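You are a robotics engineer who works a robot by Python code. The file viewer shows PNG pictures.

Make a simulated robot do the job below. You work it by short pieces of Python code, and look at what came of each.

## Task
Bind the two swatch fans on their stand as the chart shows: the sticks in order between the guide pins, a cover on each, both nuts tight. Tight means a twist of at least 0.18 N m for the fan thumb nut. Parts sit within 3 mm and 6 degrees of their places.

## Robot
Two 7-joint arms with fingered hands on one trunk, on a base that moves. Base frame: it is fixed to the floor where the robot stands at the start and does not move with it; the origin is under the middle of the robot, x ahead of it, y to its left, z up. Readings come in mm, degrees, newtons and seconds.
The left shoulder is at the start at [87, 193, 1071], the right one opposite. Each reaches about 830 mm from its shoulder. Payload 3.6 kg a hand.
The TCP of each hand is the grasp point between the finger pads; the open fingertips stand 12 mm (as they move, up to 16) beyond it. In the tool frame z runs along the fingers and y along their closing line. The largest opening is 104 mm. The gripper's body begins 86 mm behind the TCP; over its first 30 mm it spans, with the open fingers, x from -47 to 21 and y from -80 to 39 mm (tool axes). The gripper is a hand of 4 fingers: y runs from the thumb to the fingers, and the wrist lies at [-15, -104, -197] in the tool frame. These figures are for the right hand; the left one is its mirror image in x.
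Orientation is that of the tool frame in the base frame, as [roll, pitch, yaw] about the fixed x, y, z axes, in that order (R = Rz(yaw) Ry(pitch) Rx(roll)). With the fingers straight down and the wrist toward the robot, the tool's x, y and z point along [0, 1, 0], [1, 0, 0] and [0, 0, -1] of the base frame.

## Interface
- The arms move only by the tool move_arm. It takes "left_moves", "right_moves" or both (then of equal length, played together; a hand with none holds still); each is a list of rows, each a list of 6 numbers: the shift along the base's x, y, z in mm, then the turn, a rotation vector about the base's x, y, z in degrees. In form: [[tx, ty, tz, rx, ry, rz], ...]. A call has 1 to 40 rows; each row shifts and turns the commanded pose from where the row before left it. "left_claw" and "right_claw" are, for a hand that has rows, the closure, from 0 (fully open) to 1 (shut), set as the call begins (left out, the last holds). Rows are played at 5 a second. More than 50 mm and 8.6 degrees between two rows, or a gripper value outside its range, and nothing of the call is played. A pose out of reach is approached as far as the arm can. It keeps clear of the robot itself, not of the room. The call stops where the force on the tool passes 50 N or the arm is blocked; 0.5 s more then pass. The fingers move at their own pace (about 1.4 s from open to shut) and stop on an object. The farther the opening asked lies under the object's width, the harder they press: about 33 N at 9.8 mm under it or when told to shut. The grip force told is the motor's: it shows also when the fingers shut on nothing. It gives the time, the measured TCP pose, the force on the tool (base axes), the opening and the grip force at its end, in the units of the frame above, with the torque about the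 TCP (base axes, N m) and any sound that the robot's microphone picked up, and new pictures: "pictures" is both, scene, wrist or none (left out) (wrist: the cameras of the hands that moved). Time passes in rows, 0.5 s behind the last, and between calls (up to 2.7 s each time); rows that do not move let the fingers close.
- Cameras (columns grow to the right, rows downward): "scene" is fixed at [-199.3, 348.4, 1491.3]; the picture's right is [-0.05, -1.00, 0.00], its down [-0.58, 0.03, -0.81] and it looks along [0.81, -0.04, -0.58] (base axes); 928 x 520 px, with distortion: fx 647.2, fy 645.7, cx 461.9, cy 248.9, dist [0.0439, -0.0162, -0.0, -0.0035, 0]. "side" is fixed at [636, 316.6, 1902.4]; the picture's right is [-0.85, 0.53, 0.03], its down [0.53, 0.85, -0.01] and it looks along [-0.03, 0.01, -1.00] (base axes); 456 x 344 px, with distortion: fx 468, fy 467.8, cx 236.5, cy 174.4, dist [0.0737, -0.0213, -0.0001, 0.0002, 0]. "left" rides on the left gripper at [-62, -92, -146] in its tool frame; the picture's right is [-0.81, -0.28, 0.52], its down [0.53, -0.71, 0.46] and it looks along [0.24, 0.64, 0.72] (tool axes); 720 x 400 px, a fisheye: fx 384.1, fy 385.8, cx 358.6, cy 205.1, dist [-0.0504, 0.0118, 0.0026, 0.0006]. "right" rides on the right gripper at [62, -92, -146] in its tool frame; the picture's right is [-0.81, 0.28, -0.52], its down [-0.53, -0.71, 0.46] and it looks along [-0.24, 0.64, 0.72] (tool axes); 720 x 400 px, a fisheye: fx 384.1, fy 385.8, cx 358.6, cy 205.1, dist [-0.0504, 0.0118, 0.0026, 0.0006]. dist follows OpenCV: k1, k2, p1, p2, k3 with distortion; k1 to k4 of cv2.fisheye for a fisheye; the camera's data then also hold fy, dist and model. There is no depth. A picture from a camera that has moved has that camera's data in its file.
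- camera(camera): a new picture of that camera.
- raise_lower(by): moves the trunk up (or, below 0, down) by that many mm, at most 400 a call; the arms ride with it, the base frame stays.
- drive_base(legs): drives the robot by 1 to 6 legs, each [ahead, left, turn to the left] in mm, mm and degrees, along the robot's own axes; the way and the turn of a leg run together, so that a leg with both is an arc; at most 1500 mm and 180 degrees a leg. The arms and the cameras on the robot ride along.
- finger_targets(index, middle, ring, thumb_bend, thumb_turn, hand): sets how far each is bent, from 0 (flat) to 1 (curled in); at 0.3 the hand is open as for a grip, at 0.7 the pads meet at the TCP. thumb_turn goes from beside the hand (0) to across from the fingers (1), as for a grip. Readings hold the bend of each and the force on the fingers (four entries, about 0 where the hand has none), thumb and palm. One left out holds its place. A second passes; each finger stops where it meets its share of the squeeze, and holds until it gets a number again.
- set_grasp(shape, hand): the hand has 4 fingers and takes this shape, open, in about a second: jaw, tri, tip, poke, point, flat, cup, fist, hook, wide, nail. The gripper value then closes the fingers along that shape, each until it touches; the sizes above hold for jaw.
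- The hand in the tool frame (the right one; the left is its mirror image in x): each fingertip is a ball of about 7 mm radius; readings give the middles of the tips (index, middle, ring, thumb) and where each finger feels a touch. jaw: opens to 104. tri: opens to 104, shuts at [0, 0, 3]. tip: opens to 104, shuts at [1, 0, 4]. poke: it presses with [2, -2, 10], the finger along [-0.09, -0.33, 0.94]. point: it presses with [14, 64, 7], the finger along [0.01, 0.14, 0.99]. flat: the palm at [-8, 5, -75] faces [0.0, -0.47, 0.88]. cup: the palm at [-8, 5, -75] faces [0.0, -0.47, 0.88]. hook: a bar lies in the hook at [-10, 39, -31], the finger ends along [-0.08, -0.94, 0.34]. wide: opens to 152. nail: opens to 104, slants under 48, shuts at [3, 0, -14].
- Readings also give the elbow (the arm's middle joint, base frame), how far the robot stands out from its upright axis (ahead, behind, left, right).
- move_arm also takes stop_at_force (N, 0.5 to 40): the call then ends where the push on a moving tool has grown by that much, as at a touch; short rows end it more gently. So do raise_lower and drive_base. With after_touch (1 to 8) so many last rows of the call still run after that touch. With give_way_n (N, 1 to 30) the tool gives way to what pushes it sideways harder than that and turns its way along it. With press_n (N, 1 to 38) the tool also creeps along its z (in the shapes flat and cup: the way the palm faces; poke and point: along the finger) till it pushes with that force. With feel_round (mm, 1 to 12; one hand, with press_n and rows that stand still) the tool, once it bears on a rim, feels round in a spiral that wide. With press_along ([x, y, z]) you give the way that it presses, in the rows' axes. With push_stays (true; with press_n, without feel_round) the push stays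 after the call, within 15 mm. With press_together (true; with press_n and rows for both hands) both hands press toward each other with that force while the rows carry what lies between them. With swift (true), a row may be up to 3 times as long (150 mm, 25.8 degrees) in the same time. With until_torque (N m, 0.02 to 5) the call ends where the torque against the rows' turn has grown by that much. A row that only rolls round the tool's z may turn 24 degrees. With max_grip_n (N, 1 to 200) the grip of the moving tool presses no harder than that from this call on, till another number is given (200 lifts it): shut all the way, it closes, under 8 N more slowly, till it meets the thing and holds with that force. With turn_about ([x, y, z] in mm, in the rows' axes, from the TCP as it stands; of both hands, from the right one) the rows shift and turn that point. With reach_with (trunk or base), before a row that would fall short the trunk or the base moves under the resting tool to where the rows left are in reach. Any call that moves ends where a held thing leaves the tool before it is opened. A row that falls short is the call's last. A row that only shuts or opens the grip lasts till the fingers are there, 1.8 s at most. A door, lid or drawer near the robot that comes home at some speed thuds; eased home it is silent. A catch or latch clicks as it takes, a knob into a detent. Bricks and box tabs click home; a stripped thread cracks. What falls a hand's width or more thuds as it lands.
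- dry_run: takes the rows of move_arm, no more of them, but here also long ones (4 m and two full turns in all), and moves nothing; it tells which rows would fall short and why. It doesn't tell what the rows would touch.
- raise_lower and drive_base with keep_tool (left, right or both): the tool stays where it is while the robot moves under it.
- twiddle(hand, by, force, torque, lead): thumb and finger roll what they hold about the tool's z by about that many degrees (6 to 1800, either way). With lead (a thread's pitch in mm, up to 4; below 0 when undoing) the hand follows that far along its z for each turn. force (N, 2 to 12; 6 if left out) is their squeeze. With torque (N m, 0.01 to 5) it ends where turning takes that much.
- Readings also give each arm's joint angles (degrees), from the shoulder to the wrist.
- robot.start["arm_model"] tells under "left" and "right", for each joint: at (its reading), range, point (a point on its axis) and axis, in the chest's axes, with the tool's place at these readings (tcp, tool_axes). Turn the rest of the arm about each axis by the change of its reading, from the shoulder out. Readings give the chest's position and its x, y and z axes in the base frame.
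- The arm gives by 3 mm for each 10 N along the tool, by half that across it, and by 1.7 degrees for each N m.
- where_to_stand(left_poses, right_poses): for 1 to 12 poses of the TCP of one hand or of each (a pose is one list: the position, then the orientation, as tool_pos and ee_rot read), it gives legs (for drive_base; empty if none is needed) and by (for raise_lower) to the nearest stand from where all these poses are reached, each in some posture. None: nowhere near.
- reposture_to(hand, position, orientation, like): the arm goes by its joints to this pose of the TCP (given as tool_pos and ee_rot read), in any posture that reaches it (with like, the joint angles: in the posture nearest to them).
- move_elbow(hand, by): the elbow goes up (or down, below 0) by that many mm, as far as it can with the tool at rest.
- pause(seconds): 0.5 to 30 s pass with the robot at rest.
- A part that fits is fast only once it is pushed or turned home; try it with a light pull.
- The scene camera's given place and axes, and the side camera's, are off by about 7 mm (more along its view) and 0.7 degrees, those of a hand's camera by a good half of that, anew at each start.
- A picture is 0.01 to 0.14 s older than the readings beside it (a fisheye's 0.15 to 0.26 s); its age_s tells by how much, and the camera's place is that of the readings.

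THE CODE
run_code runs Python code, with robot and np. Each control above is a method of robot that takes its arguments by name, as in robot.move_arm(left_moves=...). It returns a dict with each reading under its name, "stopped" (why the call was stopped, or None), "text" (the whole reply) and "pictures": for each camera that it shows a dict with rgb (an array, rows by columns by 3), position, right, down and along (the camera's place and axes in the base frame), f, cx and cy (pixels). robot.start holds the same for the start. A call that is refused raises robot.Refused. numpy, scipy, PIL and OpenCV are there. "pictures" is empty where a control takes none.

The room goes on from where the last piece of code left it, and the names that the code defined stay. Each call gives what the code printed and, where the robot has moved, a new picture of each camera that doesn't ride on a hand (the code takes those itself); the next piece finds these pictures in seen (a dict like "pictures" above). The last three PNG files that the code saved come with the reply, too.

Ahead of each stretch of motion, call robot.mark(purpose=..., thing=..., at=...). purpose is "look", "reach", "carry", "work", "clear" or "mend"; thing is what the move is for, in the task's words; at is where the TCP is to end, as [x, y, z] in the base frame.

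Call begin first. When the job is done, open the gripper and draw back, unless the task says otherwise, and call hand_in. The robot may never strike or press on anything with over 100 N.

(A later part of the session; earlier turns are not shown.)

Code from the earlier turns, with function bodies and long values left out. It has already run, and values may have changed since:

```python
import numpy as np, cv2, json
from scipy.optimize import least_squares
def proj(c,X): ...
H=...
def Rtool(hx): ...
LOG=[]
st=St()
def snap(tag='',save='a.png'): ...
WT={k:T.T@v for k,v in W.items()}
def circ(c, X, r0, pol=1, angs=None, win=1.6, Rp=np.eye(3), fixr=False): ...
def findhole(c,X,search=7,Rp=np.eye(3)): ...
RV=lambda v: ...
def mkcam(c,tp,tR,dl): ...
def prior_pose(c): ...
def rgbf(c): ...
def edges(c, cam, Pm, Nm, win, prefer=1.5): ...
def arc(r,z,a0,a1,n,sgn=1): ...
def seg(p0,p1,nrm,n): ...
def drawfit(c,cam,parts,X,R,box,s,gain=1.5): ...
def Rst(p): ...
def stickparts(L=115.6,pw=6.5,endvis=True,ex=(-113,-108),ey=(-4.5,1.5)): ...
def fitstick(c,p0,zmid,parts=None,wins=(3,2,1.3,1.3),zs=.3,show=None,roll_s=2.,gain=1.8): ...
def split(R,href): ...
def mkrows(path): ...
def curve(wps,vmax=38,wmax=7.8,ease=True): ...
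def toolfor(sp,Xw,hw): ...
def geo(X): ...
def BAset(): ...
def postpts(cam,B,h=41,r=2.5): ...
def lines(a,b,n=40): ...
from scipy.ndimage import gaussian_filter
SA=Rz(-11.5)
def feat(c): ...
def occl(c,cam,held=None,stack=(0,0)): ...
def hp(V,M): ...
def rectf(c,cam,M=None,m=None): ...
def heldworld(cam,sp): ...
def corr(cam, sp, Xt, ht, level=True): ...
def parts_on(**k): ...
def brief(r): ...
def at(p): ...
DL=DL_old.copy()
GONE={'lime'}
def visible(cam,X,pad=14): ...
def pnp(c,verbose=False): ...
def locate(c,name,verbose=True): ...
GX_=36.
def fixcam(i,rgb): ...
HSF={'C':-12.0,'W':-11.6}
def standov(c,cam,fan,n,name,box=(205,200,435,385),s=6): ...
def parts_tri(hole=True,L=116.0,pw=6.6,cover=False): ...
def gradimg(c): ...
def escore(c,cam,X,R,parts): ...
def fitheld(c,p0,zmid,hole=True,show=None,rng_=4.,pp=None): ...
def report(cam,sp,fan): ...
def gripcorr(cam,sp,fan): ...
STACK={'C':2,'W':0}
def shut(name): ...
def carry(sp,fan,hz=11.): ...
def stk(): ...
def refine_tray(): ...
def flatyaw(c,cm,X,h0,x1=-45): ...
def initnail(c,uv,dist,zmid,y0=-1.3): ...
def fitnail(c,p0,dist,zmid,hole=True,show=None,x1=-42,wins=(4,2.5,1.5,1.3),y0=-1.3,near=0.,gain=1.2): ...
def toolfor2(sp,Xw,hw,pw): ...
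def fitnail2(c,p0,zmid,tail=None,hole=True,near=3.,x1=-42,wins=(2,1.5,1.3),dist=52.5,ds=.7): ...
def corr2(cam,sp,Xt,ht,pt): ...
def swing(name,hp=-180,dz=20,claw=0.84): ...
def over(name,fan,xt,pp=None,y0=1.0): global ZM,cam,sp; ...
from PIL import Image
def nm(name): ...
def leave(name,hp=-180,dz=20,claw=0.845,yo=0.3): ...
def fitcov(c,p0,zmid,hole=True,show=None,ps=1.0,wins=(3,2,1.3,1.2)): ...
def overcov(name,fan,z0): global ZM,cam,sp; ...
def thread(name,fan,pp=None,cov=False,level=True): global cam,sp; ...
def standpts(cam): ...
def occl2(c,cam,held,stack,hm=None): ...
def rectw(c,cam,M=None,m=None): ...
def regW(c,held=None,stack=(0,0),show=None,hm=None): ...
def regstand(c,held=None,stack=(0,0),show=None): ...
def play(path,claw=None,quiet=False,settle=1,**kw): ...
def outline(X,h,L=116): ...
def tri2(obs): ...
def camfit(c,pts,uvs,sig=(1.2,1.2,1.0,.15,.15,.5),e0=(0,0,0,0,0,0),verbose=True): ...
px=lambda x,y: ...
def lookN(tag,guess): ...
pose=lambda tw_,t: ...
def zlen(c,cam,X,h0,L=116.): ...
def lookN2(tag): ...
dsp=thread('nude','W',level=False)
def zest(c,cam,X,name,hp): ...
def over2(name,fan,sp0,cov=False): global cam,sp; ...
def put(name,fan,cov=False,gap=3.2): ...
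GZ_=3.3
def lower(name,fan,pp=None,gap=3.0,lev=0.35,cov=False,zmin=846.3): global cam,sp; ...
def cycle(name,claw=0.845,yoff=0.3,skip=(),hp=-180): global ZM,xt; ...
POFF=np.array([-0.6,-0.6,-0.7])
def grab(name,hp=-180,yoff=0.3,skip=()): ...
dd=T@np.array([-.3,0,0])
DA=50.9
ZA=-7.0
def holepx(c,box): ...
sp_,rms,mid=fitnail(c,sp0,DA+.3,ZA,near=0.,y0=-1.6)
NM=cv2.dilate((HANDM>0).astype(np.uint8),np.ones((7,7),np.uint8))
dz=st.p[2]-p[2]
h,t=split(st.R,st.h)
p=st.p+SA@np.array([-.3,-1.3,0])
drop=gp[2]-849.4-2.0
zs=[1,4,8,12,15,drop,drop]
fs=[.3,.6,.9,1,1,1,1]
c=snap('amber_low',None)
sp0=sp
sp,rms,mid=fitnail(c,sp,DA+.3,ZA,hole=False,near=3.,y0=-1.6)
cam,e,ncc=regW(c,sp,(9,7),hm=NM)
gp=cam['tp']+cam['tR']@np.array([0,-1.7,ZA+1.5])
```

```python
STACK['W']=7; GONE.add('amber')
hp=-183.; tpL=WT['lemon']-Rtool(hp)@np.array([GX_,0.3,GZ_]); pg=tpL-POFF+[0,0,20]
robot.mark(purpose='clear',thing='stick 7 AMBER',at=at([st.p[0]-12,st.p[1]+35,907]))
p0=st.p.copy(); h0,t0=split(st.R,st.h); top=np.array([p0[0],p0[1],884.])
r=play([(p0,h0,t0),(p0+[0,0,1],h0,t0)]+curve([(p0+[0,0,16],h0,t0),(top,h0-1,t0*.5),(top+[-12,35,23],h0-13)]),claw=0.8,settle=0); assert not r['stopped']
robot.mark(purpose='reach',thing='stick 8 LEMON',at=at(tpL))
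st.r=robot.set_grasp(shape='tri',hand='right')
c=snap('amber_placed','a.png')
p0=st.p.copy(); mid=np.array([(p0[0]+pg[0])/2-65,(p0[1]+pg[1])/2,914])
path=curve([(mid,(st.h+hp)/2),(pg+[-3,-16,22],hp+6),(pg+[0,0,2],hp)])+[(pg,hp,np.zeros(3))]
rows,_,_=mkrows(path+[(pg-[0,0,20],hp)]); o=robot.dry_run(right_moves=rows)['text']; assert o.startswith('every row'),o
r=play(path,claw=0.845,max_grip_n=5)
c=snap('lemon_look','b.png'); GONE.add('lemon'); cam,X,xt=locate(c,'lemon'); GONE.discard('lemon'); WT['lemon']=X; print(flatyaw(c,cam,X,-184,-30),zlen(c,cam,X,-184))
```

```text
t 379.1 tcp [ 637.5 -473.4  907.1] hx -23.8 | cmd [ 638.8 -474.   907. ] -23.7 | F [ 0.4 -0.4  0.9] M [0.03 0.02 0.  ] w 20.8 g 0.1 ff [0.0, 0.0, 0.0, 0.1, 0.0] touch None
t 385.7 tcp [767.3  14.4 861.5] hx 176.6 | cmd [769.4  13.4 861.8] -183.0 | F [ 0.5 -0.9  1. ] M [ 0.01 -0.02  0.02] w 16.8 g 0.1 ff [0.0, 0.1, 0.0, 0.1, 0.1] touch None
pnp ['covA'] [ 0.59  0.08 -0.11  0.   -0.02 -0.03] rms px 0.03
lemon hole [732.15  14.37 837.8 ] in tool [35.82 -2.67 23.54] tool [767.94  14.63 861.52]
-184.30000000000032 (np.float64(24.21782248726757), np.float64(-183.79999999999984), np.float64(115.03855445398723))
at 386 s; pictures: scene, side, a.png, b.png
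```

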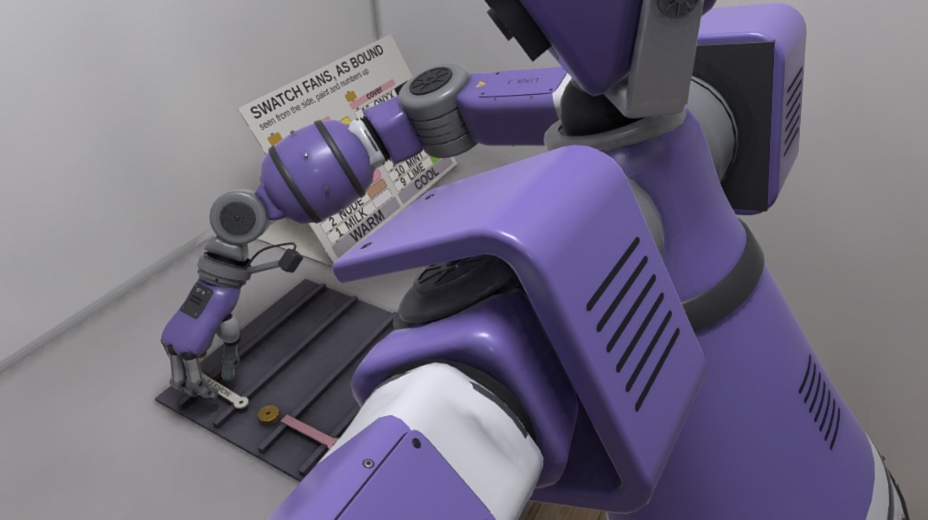

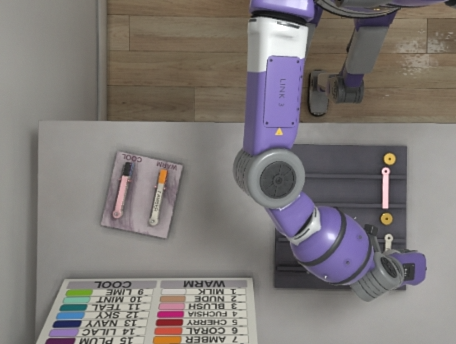

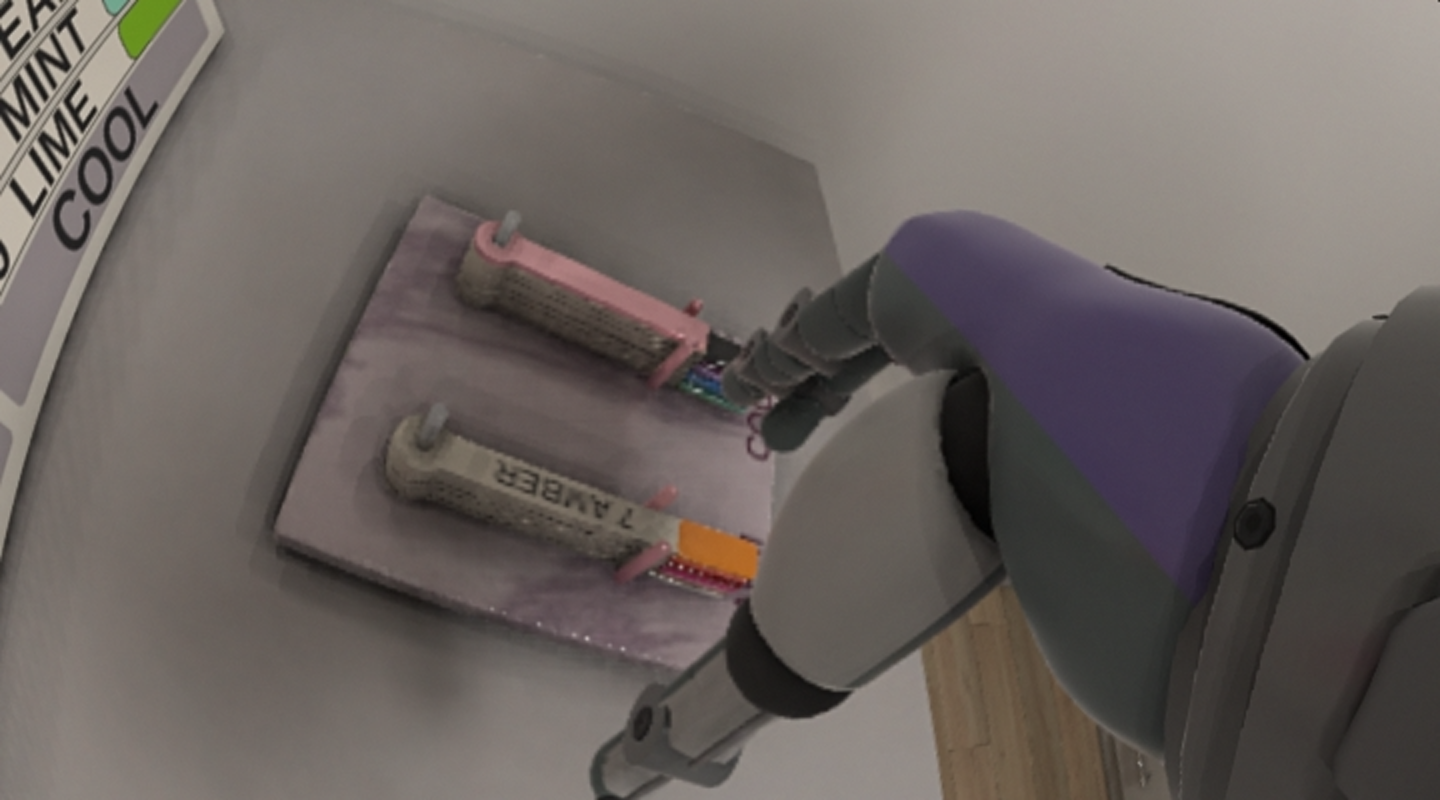

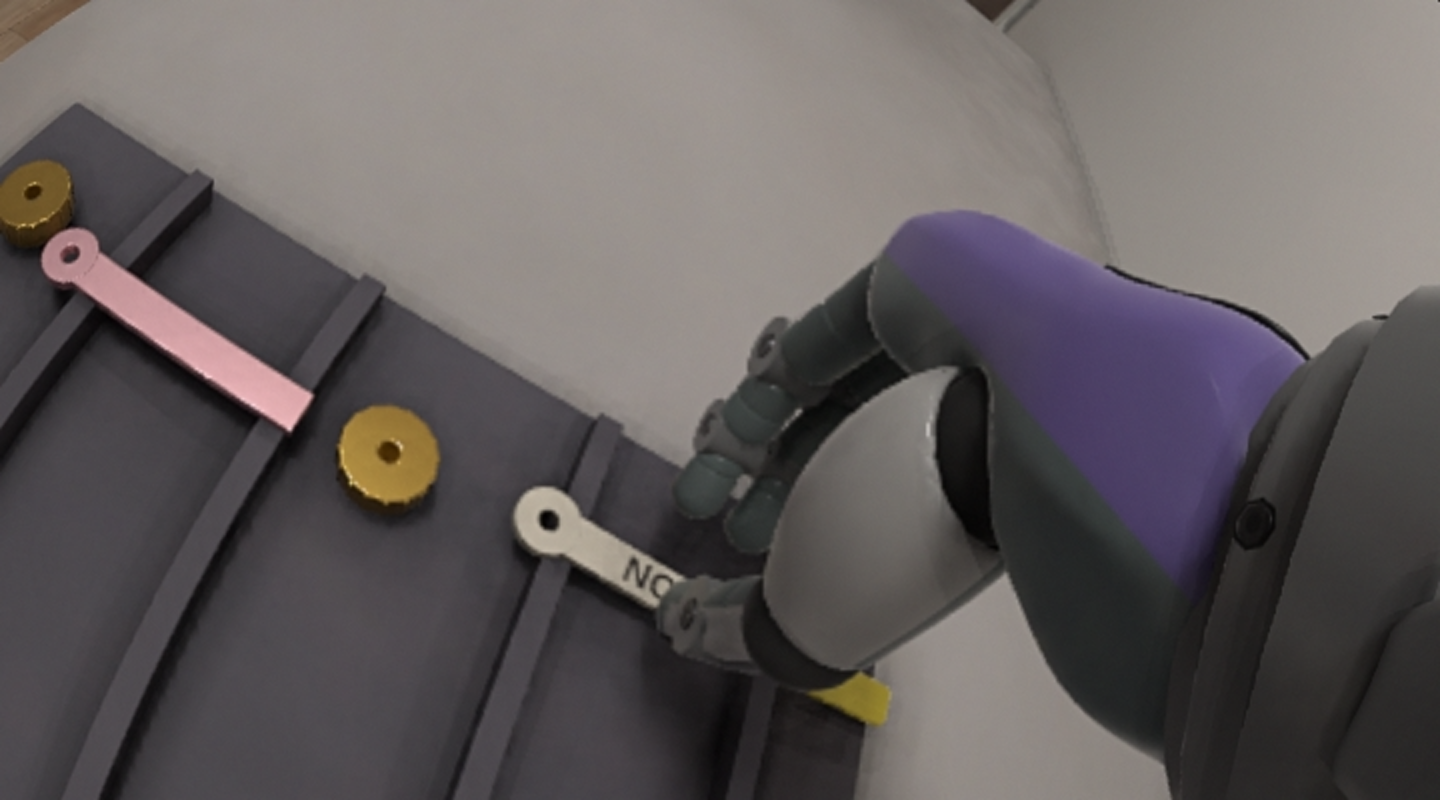

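```python
xt=grab('lemon',hp=-183,yoff=0.3)
z=.7*xt[2]+.3*2.9; ZM=z+1.5; spa,rms=fitheld(LOG[-1],[xt[0],xt[1],z,0,0,0],ZM); print('rails',spa,round(rms,2)); spa[3]=0
over2('lemon','W',spa)
dsp=thread('lemon','W',level=abs(heldworld(cam,sp)[2])>1.5)
X,hw,pw=heldworld(cam,sp); dd=SA.T@(X-WT['postWt'])
if dd[2]<0.6 and abs(dsp[3])<2.5 and np.hypot(dd[0],dd[1])<1.6: lower('lemon','W',gap=3.6)
```

```text
pnp ['covA', 'lemon'] [ 0.59  0.07 -0.12  0.   -0.02 -0.03] rms px 0.02
lemon hole [732.15  14.36 837.8 ] in tool [35.81 -2.66 23.54] tool [767.94  14.62 861.52]
   z pnp 23.54 length 24.22 reading 23.70 -> 23.80
pnp ['covA'] [-0.54  0.3   0.2  -0.    0.03 -0.19] rms px 0.03
lemon hole [732.55  13.9  837.8 ] in tool [35.82 -0.18  3.13] tool [768.29  11.8  841.08]
   z pnp 3.13 length 3.51 reading 3.50 -> 3.32
open: hole in tool [35.78 -0.06  3.32] cmd 841.3
t 388.1 tcp [768.5  11.5 841.7] hx 176.6 | cmd [769.5  11.7 841.3] -183.0 | F [-0.  -0.7  0.3] M [ 0.02 -0.03  0.01] w 11.5 g 5.3 ff [1.6, 2.1, 0.0, 0.0, 3.6] touch [[8.8, 5.5, 3.5], [-7.6, 4.9, 2.4], None, [0.2, -5.6, 3.4]]
   z pnp 3.23 length 2.90 reading 3.90 -> 3.21
shut: hole in tool [35.66  3.94  3.21]
rails [35.64  3.69  2.76  0.68  3.99  1.18] 0.47
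t 393.7 tcp [ 664.1 -508.4  881.9] hx -6.9 | cmd [ 665.2 -507.5  881.8] -6.9 | F [ 0.1 -0.4  0.2] M [-0.   -0.04 -0.03] w 10.0 g 5.0 ff [1.7, 2.0, 0.0, 0.1, 3.8] touch [[9.5, 6.0, 2.7], [-7.7, 4.6, 2.6], None, [-0.4, -5.8, 3.3]]
held [35.81  2.5   2.21  1.51  2.72  1.39] 0.22
Traceback (most recent call last):
  File "code157", line 3, in <module>
    over2('lemon','W',spa)
    ~~~~~^^^^^^^^^^^^^^^^^
  File "code134", line 8, in over2
    cam,e,ncc=regstand(c,sp,stk()); print('reg',e,round(ncc,2)); report(cam,sp,fan)
              ~~~~~~~~^^^^^^^^^^^^
  File "code104", line 34, in regstand
    return (regW if c['tp'][1]>-550 else regC)(c,held,stack,show=show)
           ~~~~~~~~~~~~~~~~~~~~~~~~~~~~~~~~~~~^^^^^^^^^^^^^^^^^^^^^^^^
  File "code104", line 24, in regW
    Rh=[hp(v,M) for v in RF]; piv=WT['postWb']
        ~~^^^^^
TypeError: 'float' object is not callable
at 394 s; pictures: scene, side, b.png
```

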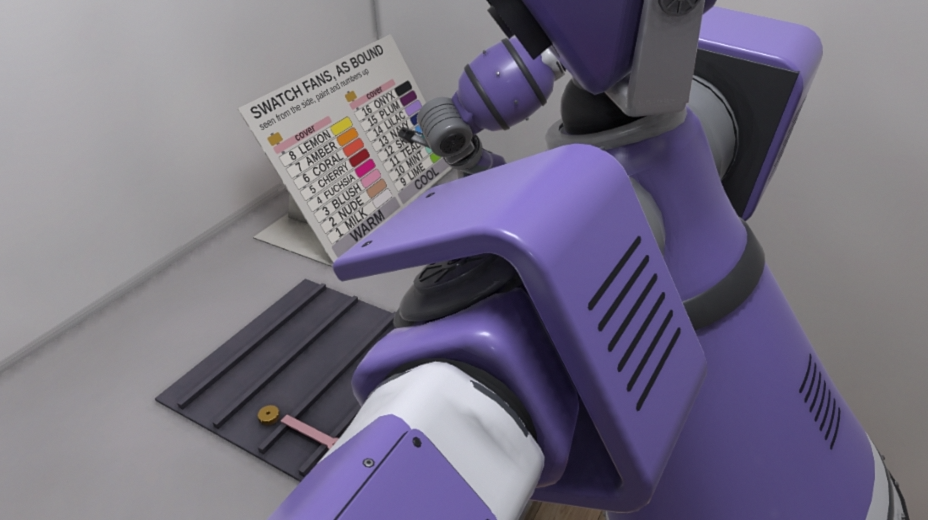

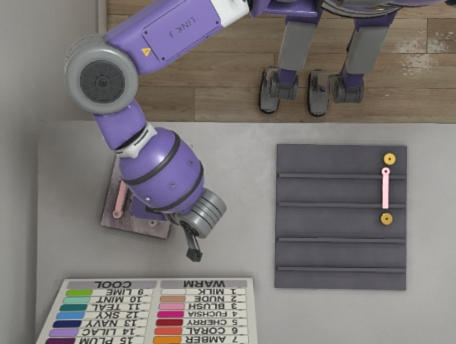

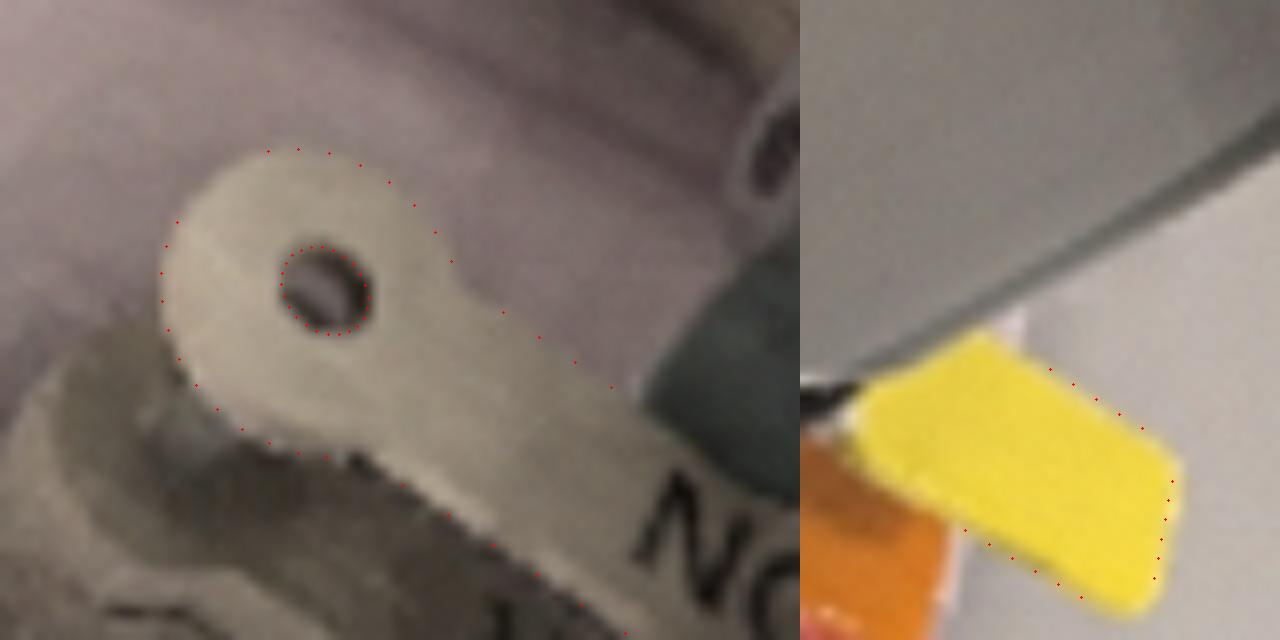

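```python
def hp(V,M):
    w=gaussian_filter(M*1.,5)+1e-6; return (V-gaussian_filter(V*M,5)/w)*M
c=LOG[-1]; sp=sp+np.array([-.08,.3,.45,-.7,0,0])
cam,e,ncc=regstand(c,sp,stk()); print('reg',e,round(ncc,2)); report(cam,sp,'W'); assert ncc>.6
dsp=thread('lemon','W',level=abs(heldworld(cam,sp)[2])>1.5)
X,hw,pw=heldworld(cam,sp); dd=SA.T@(X-WT['postWt'])
if dd[2]<0.6 and abs(dsp[3])<2.5 and np.hypot(dd[0],dd[1])<1.6: lower('lemon','W',gap=3.4)
```

```text
reg [ 2.43 -0.43  0.97 -1.17] 0.91
hole-tip (stand axes) [1.24 1.33 8.96] heading -10.84 pitch 0.28 at pins [ 1.25  0.49 16.84]
step [ -0.98  -0.68 -10.76] -0.76
t 395.2 tcp [ 662.4 -509.   869.8] hx -7.9 | cmd [ 664.2 -508.3  871.1] -7.7 | F [ 0.3 -1.4 -0.3] M [ 0.01 -0.03 -0.03] w 10.0 g 4.6 ff [1.7, 2.2, 0.0, 0.0, 3.9] touch [[9.0, 6.4, 4.0], [-8.1, 5.1, 2.9], None, [0.6, -5.9, 3.0]]
change in hand [ 0.2  -0.45 -1.13  1.75  0.16 -0.95] 0.21
reg [ 2.41 -0.41  1.28 -0.65] 0.92
hole-tip (stand axes) [-0.49  0.02 -1.83] heading -11.44 pitch 2.16 at pins [-0.43 -0.03  3.55]
t 396.5 tcp [ 663.9 -508.7  860.8] hx -7.9 | cmd [ 665.  -508.3  861. ] -7.7 | F [ 0.7 -0.5 -1. ] M [ 0.03 -0.01 -0.01] w 10.0 g 4.6 ff [1.7, 2.1, 0.0, 0.1, 3.8] touch [[9.3, 6.7, 4.3], [-8.3, 5.5, 2.8], None, [0.4, -6.1, 2.6]]
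reg [ 1.95 -0.45  1.51 -0.7 ] 0.91
hole-tip (stand axes) [  0.11   0.48 -10.62] heading -11.59 pitch 1.20 at pins [ 0.13  0.62 -3.96]
drop 10.1, left over the stack 5.3, hole top z 860.3
Traceback (most recent call last):
  File "code158", line 7, in <module>
    if dd[2]<0.6 and abs(dsp[3])<2.5 and np.hypot(dd[0],dd[1])<1.6: lower('lemon','W',gap=3.4)
                                                                    ~~~~~^^^^^^^^^^^^^^^^^^^^^
  File "code137", line 18, in lower
    assert left<5.5 and abs(pw)<4.5 and abs(ey)<2.5 and X[2]<859,'not down'
           ^^^^^^^^^^^^^^^^^^^^^^^^^^^^^^^^^^^^^^^^^^^^^^^^^^^^^
AssertionError: not down
at 396 s; pictures: scene, side, a.png, b.png
```

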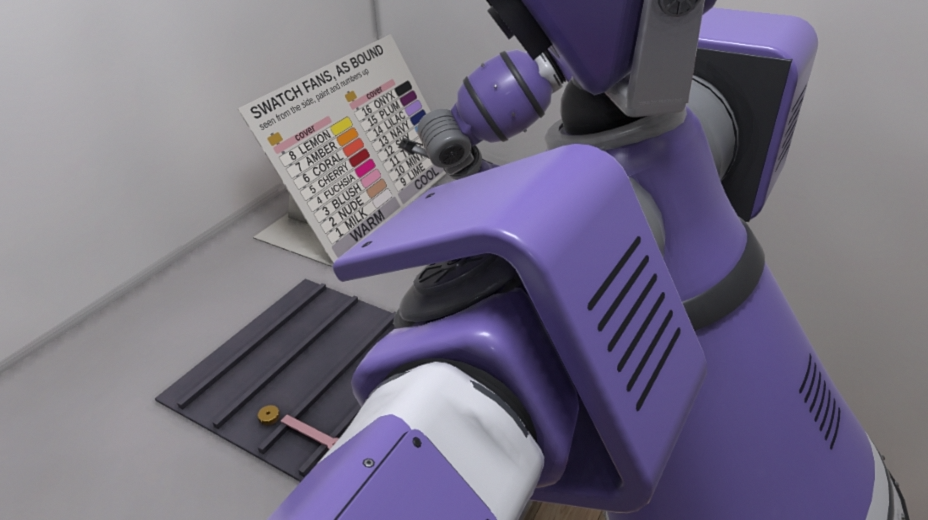

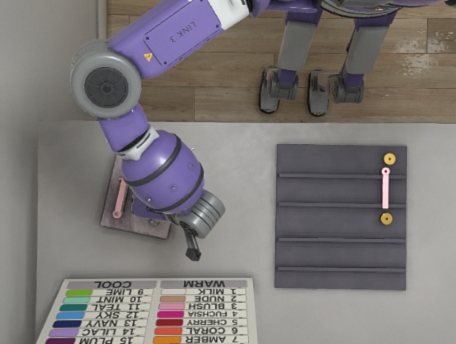

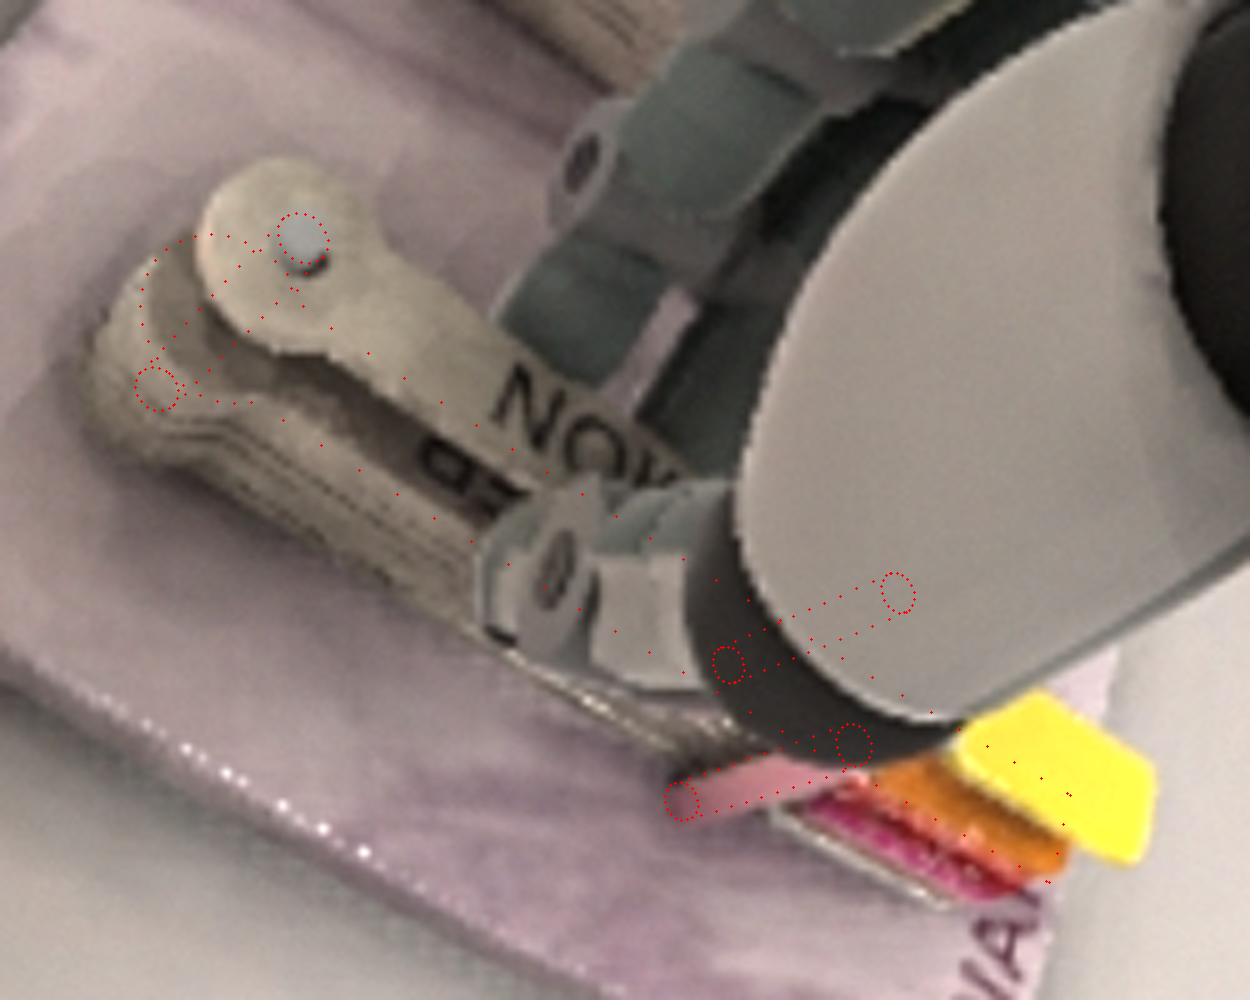

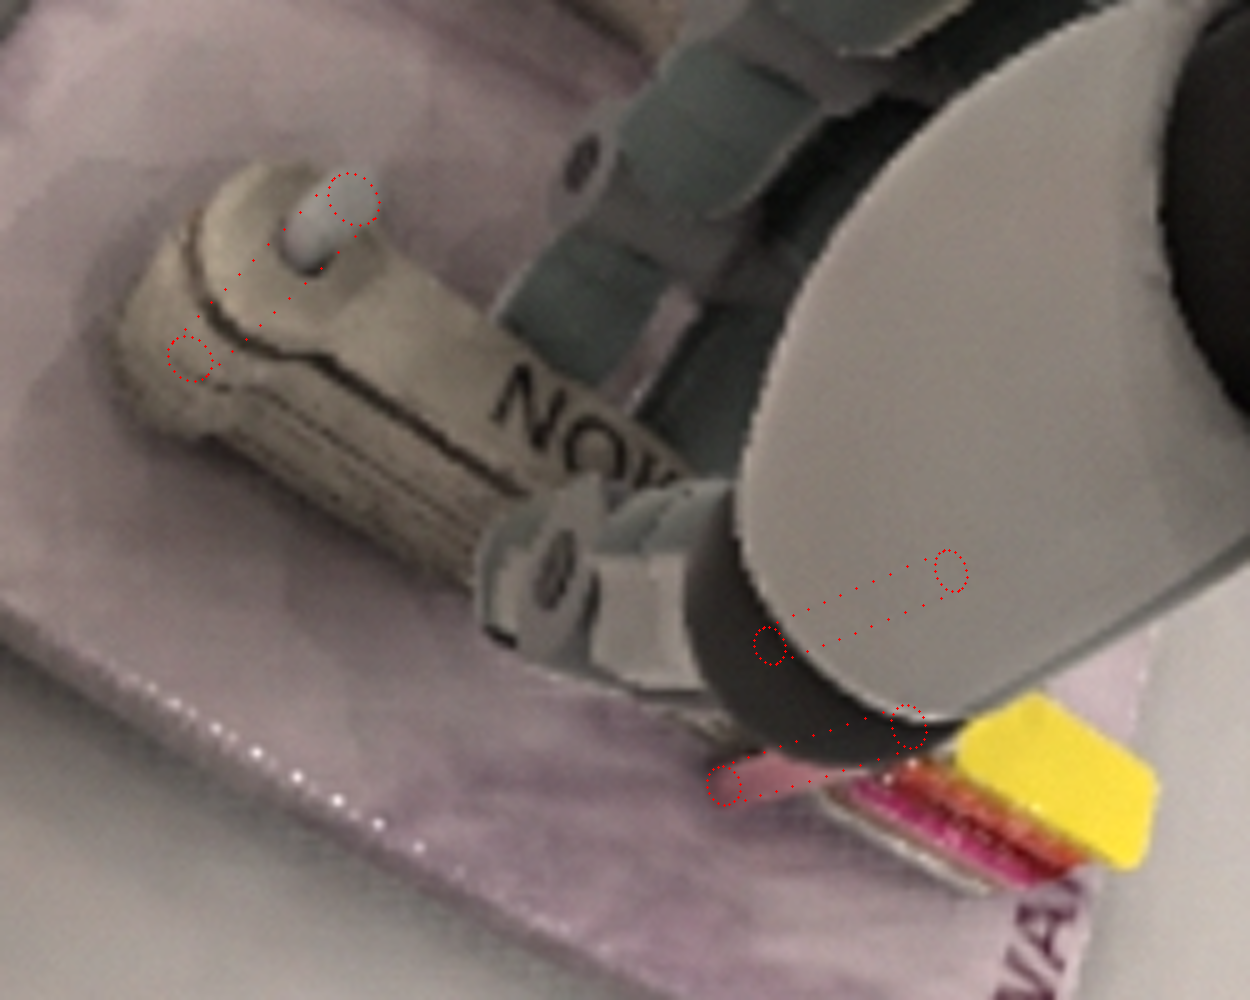

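```python
h,t=split(st.R,st.h); p=st.p+SA@np.array([.1,-.2,0])
r=play([(p-[0,0,z],h,t) for z in(1.2,2.4,3.2,3.2)],stop_at_force=3)
c=snap('lemon_low2',None); sp,rms=fitheld(c,sp,ZM,False); cam,e,ncc=regstand(c,sp,stk()); report(cam,sp,'W'); standov(c,cam,'W',0,'a.png',box=(235,185,485,385),s=5); print(STACK)
```

```text
t 397.4 tcp [ 664.4 -507.6  858.1] hx -7.9 | cmd [ 665.  -508.6  857.8] -7.7 | F [ 0.1 -0.4  2.6] M [-0.02 -0.01  0.  ] w 9.9 g 4.6 ff [1.9, 2.3, 0.0, 0.0, 3.6] touch [[9.2, 5.8, 3.3], [-7.5, 4.4, 4.2], None, [0.3, -5.3, 3.2]]
hole-tip (stand axes) [ -0.11  -0.97 -15.18] heading -11.94 pitch -0.18 at pins [-0.09 -0.36 -6.69]
{'C': 9, 'W': 8}
at 397 s; pictures: scene, side, a.png
```

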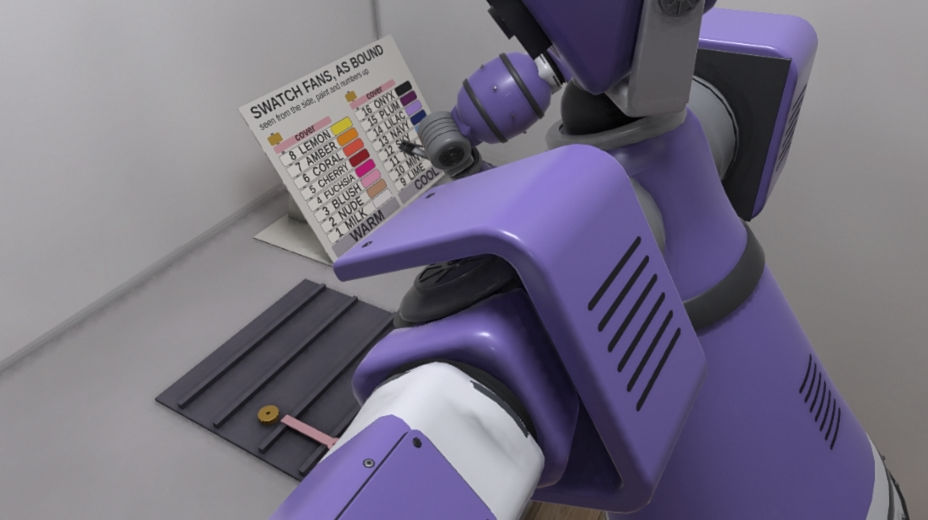

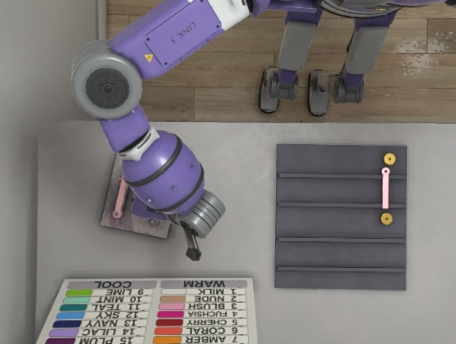

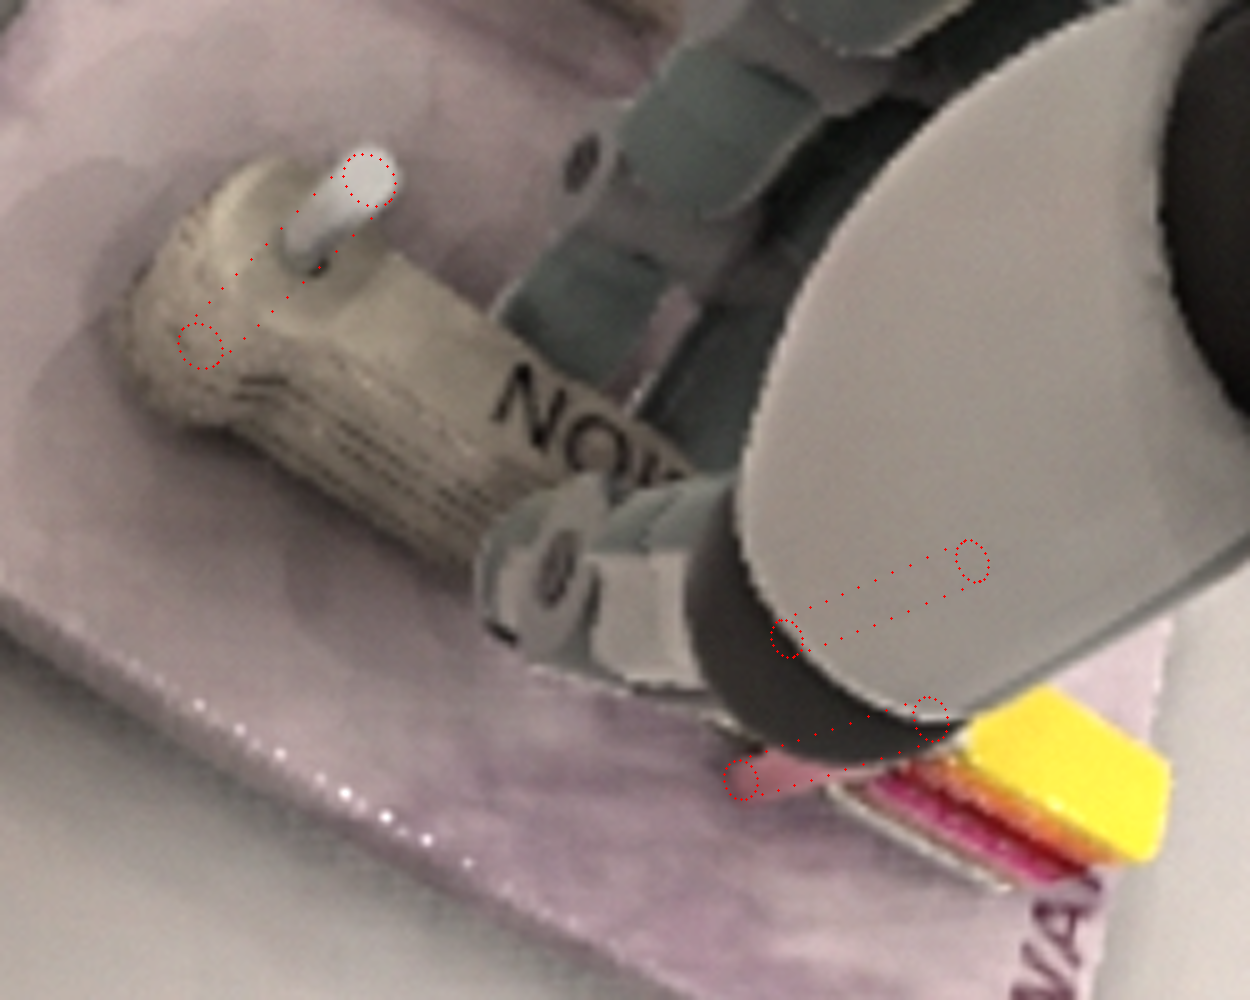

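```python
tags=['blush_pre','blush_down','fuchsia_pre','coral_pre','lemon_look','nude_pre','covB_pre','navy_pre','navy_down','sky_pre']
ims=[]
for tg in tags:
    cs=[c for c in LOG if c['tag']==tg and 'cam' in c]
    if not cs: continue
    cc=cs[-1]
    for k in('nutA','nutB'):
        if visible(cc['cam'],WT[k],25) and np.linalg.norm(WT[k]-cc['cam']['position'])<235:
            u=proj(cc['cam'],WT[k]).astype(int); print(tg,k,u,np.linalg.norm(WT[k]-cc['cam']['position']).round())
            ims.append(np.clip(np.array(Image.fromarray(cc['rgb']).crop((u[0]-40,u[1]-36,u[0]+40,u[1]+44)).resize((400,400),Image.BICUBIC))*1.5,0,255).astype(np.uint8))
while len(ims)%4: ims.append(np.zeros((400,400,3),np.uint8))
Image.fromarray(np.vstack([np.hstack(ims[i:i+4]) for i in range(0,len(ims),4)])).save('a.png')
```

```text
blush_pre nutA [204 259] 186.0
blush_pre nutB [421 385] 226.0
blush_down nutA [214 243] 164.0
blush_down nutB [450 383] 209.0
fuchsia_pre nutA [261 171] 216.0
coral_pre nutB [243 171] 212.0
lemon_look nutB [194 227] 189.0
navy_pre nutB [188 261] 183.0
navy_down nutB [195 248] 166.0
at 397 s; pictures: a.png
```

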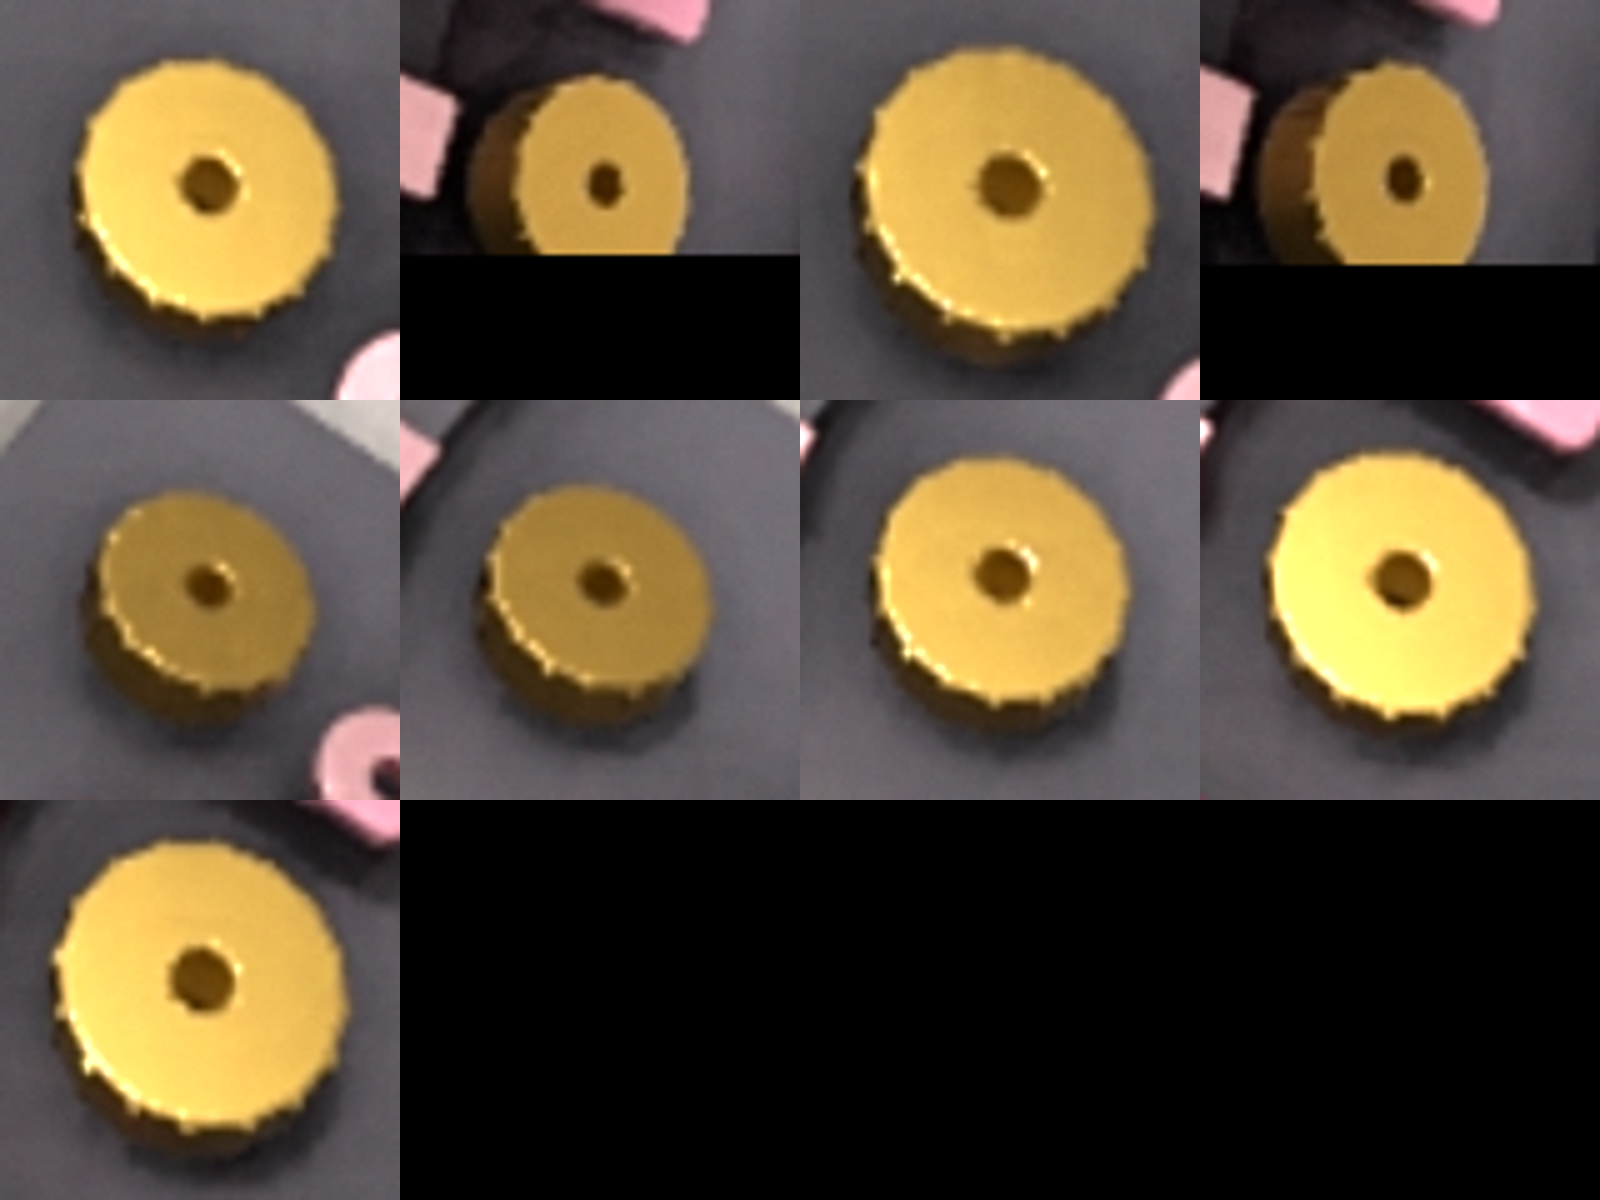

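```python
for k in('nutA','nutB'):
    obs=[]
    for cc in LOG:
        if 'cam' in cc and cc['tag'].split('_')[0] in('blush','fuchsia','coral','lemon','navy','nude','sky','onyx','cherry','plum') and cc['tag'].split('_')[-1] in('pre','down','shut','look') and len(cc.get('obs',[]))>=2 and visible(cc['cam'],WT[k],12) and np.linalg.norm(WT[k]-cc['cam']['position'])<290:
            X,r_,e_,s_=findhole(cc['cam'],WT[k],3)
            if s_>15 and e_<.3: obs.append((cc['cam'],proj(cc['cam'],X),cc['tag'],r_))
    P=tri2([(o[0],o[1]) for o in obs]); print(k,P,len(obs))
    for o in obs:
        X,R_,e_=circ(o[0],P,13,-1,angs=np.arange(0,360,8),win=1.5); print('   ',o[2],(proj(o[0],P)-o[1]).round(2),'r %.2f'%o[3],'rim R %.2f e %.2f'%(R_,e_),(X-P).round(2))
    WT[k]=P
```

```text
nutA [553.67  14.84 836.54] 9
    sky_pre [ 0.04 -0.28] r 2.92 rim R 12.37 e 0.19 [ 0.17 -0.27  0.  ]
    navy_pre [ 0.02 -0.12] r 2.83 rim R 12.63 e 0.30 [ 0.08 -0.18  0.  ]
    onyx_down [-0.05 -0.12] r 2.27 rim R 13.04 e 0.38 [ 0.01 -0.21  0.  ]
    blush_pre [ 0.01 -0.15] r 2.87 rim R 12.79 e 0.19 [ 0.04 -0.03  0.  ]
    blush_down [-0.06 -0.18] r 2.83 rim R 12.73 e 0.26 [ 0.07 -0.06  0.  ]
    blush_shut [0.36 0.17] r 2.89 rim R 12.80 e 0.23 [-0.12  0.03  0.  ]
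    fuchsia_pre [ 0.07 -0.14] r 2.67 rim R 12.91 e 0.20 [ 0.23 -0.32  0.  ]
    coral_pre [-0.26  0.44] r 2.79 rim R 12.44 e 0.20 [-0.11  0.08  0.  ]
    lemon_pre [0.   0.38] r 2.81 rim R 12.57 e 0.34 [-0.03  0.16  0.  ]
nutB [689.53   9.26 836.71] 14
    sky_pre [ 0.15 -0.19] r 2.48 rim R 12.98 e 0.21 [ 0.11 -0.29  0.  ]
    sky_down [ 0.18 -0.33] r 2.58 rim R 13.00 e 0.31 [ 0.17 -0.13  0.  ]
    sky_shut [ 0.22 -0.11] r 2.50 rim R 13.03 e 0.24 [ 0.05 -0.01  0.  ]
    navy_pre [0.11 0.09] r 2.86 rim R 12.76 e 0.18 [-0.02 -0.01  0.  ]
    navy_down [0.17 0.11] r 2.90 rim R 12.75 e 0.20 [-0.03  0.04  0.  ]
    navy_shut [-0.03 -0.17] r 2.92 rim R 12.78 e 0.22 [0.02 0.1  0.  ]
    plum_pre [-0.27 -0.26] r 2.46 rim R 13.07 e 0.26 [ 0.1  -0.07  0.  ]
    plum_down [ 0.13 -0.19] r 2.58 rim R 13.03 e 0.28 [ 0.16 -0.22  0.  ]
    plum_shut [-0.12 -0.31] r 2.27 rim R 13.02 e 0.29 [ 0.15 -0.29  0.  ]
    blush_pre [-0.38 -0.09] r 2.61 rim R 12.99 e 0.23 [0.3  0.22 0.  ]
    blush_down [-0.27  0.25] r 2.60 rim R 13.01 e 0.28 [0.12 0.07 0.  ]
    blush_shut [-0.57  0.32] r 2.62 rim R 13.08 e 0.20 [0.36 0.24 0.  ]
    coral_pre [ 0.03 -0.08] r 2.74 rim R 12.88 e 0.30 [-0.   -0.08  0.  ]
    lemon_pre [0.86 1.21] r 2.89 rim R 12.79 e 0.17 [-0.56  0.34  0.  ]
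at 397 s; pictures: none, as the robot has not moved
```

```python
def pnp(c,verbose=False,vis=None):
    tp,tR=prior_pose(c); cam=mkcam(c,tp,tR,DL); c['obs']={}
    ks=[k for k in H if k not in GONE and (vis or visible)(cam,WT[k],8) and np.linalg.norm(WT[k]-cam['position'])<300]
    for k in ks:
        X,r,e,s_=findhole(cam,WT[k],4)
        if s_>15 and e<.3 and 2<r<3.4: c['obs'][k]=proj(cam,X)
    ks=list(c['obs']); X=np.array([WT[k] for k in ks]).reshape(-1,3); U=np.array([c['obs'][k] for k in ks]).reshape(-1,2)
    cam_=lambda e:mkcam(c,tp+e[:3],RV(e[3:])@tR,DL)
    f=lambda e:np.r_[((proj(cam_(e),X)-U)/.4).ravel() if ks else [],e[:2]/1.2,e[2]/.7,e[3:5]/.15,e[5]/.5]
    s=least_squares(f,np.zeros(6),loss='soft_l1'); c['cam']=cam_(s.x)
    if verbose: print('pnp',ks,s.x,'rms px %.2f'%(np.sqrt(np.mean(s.fun[:-6]**2))*.4 if ks else 0))
    return c['cam']
r=leave('covA',claw=0.845); assert not r['stopped']
xt=grab('covA')
z=.7*xt[2]+.3*2.9; ZM=z+1.5; spa,rms=fitcov(LOG[-1],[xt[0],xt[1],z,0,0,0],ZM,ps=.3,show='a.png'); print('rails',spa,round(rms,2)); spa[3]=0
over2('covA','W',spa,cov=True)
```

```text
t 403.9 tcp [619.    6.2 859.5] hx 179.9 | cmd [618.4   6.4 861.8] -180.0 | F [-0.1 -0.1 -0.3] M [ 0.01 -0.01 -0.01] w 16.5 g 0.1 ff [0.1, 0.1, 0.0, 0.0, 0.0] touch None
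pnp ['covA', 'nutA'] [ 0.7   0.88 -0.01  0.   -0.01  0.03] rms px 0.15
covA hole [581.88   5.98 837.8 ] in tool [38.01 -1.82 21.86] tool [619.81   7.57 859.82]
   z pnp 21.86 length 21.86 reading 21.70 -> 21.84
pnp ['nutA'] [ 0.26 -0.25 -0.06 -0.   -0.    0.04] rms px 0.01
covA hole [582.1    5.82 837.8 ] in tool [35.3   0.73  4.77] tool [617.38   5.04 842.69]
   z pnp 4.77 length 4.77 reading 4.80 -> 4.78
open: hole in tool [35.3   0.74  4.78] cmd 843.2
trimmed by -1.7
t 406.8 tcp [617.7   5.1 841.3] hx 180.0 | cmd [617.2   5.  841.6] -180.0 | F [-0.5  0.2 -0.3] M [-0.07  0.02  0.  ] w 9.8 g 5.0 ff [1.6, 2.5, 0.0, 0.0, 4.3] touch [[8.8, 7.7, 4.0], [-7.8, 6.9, 2.9], None, [0.2, -6.3, 3.0]]
   z pnp 3.48 length 3.48 reading 3.50 -> 3.48
shut: hole in tool [34.75  4.74  3.48]
rails [34.5   5.77  4.01 -0.02  5.   11.82] 0.59
t 412.4 tcp [ 664.9 -506.2  881.6] hx -6.1 | cmd [ 666.4 -506.2  883.1] -5.9 | F [-0.1  0.3  0.1] M [-0.   -0.01  0.  ] w 8.0 g 4.7 ff [1.9, 2.3, 0.1, 0.1, 4.0] touch [[9.0, 7.6, 2.5], [-9.2, 4.7, 4.3], None, [0.0, -6.0, 3.0]]
held [34.28  2.92  2.2   1.85  4.57  0.03] 0.15
reg [ 0.87 -0.11  1.53 -0.56] 0.93
hole-tip (stand axes) [-1.57  3.7   9.88] heading -11.24 pitch 1.90 at pins [-1.51  3.38 15.61]
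at 412 s; pictures: scene, side, a.png, b.png
```

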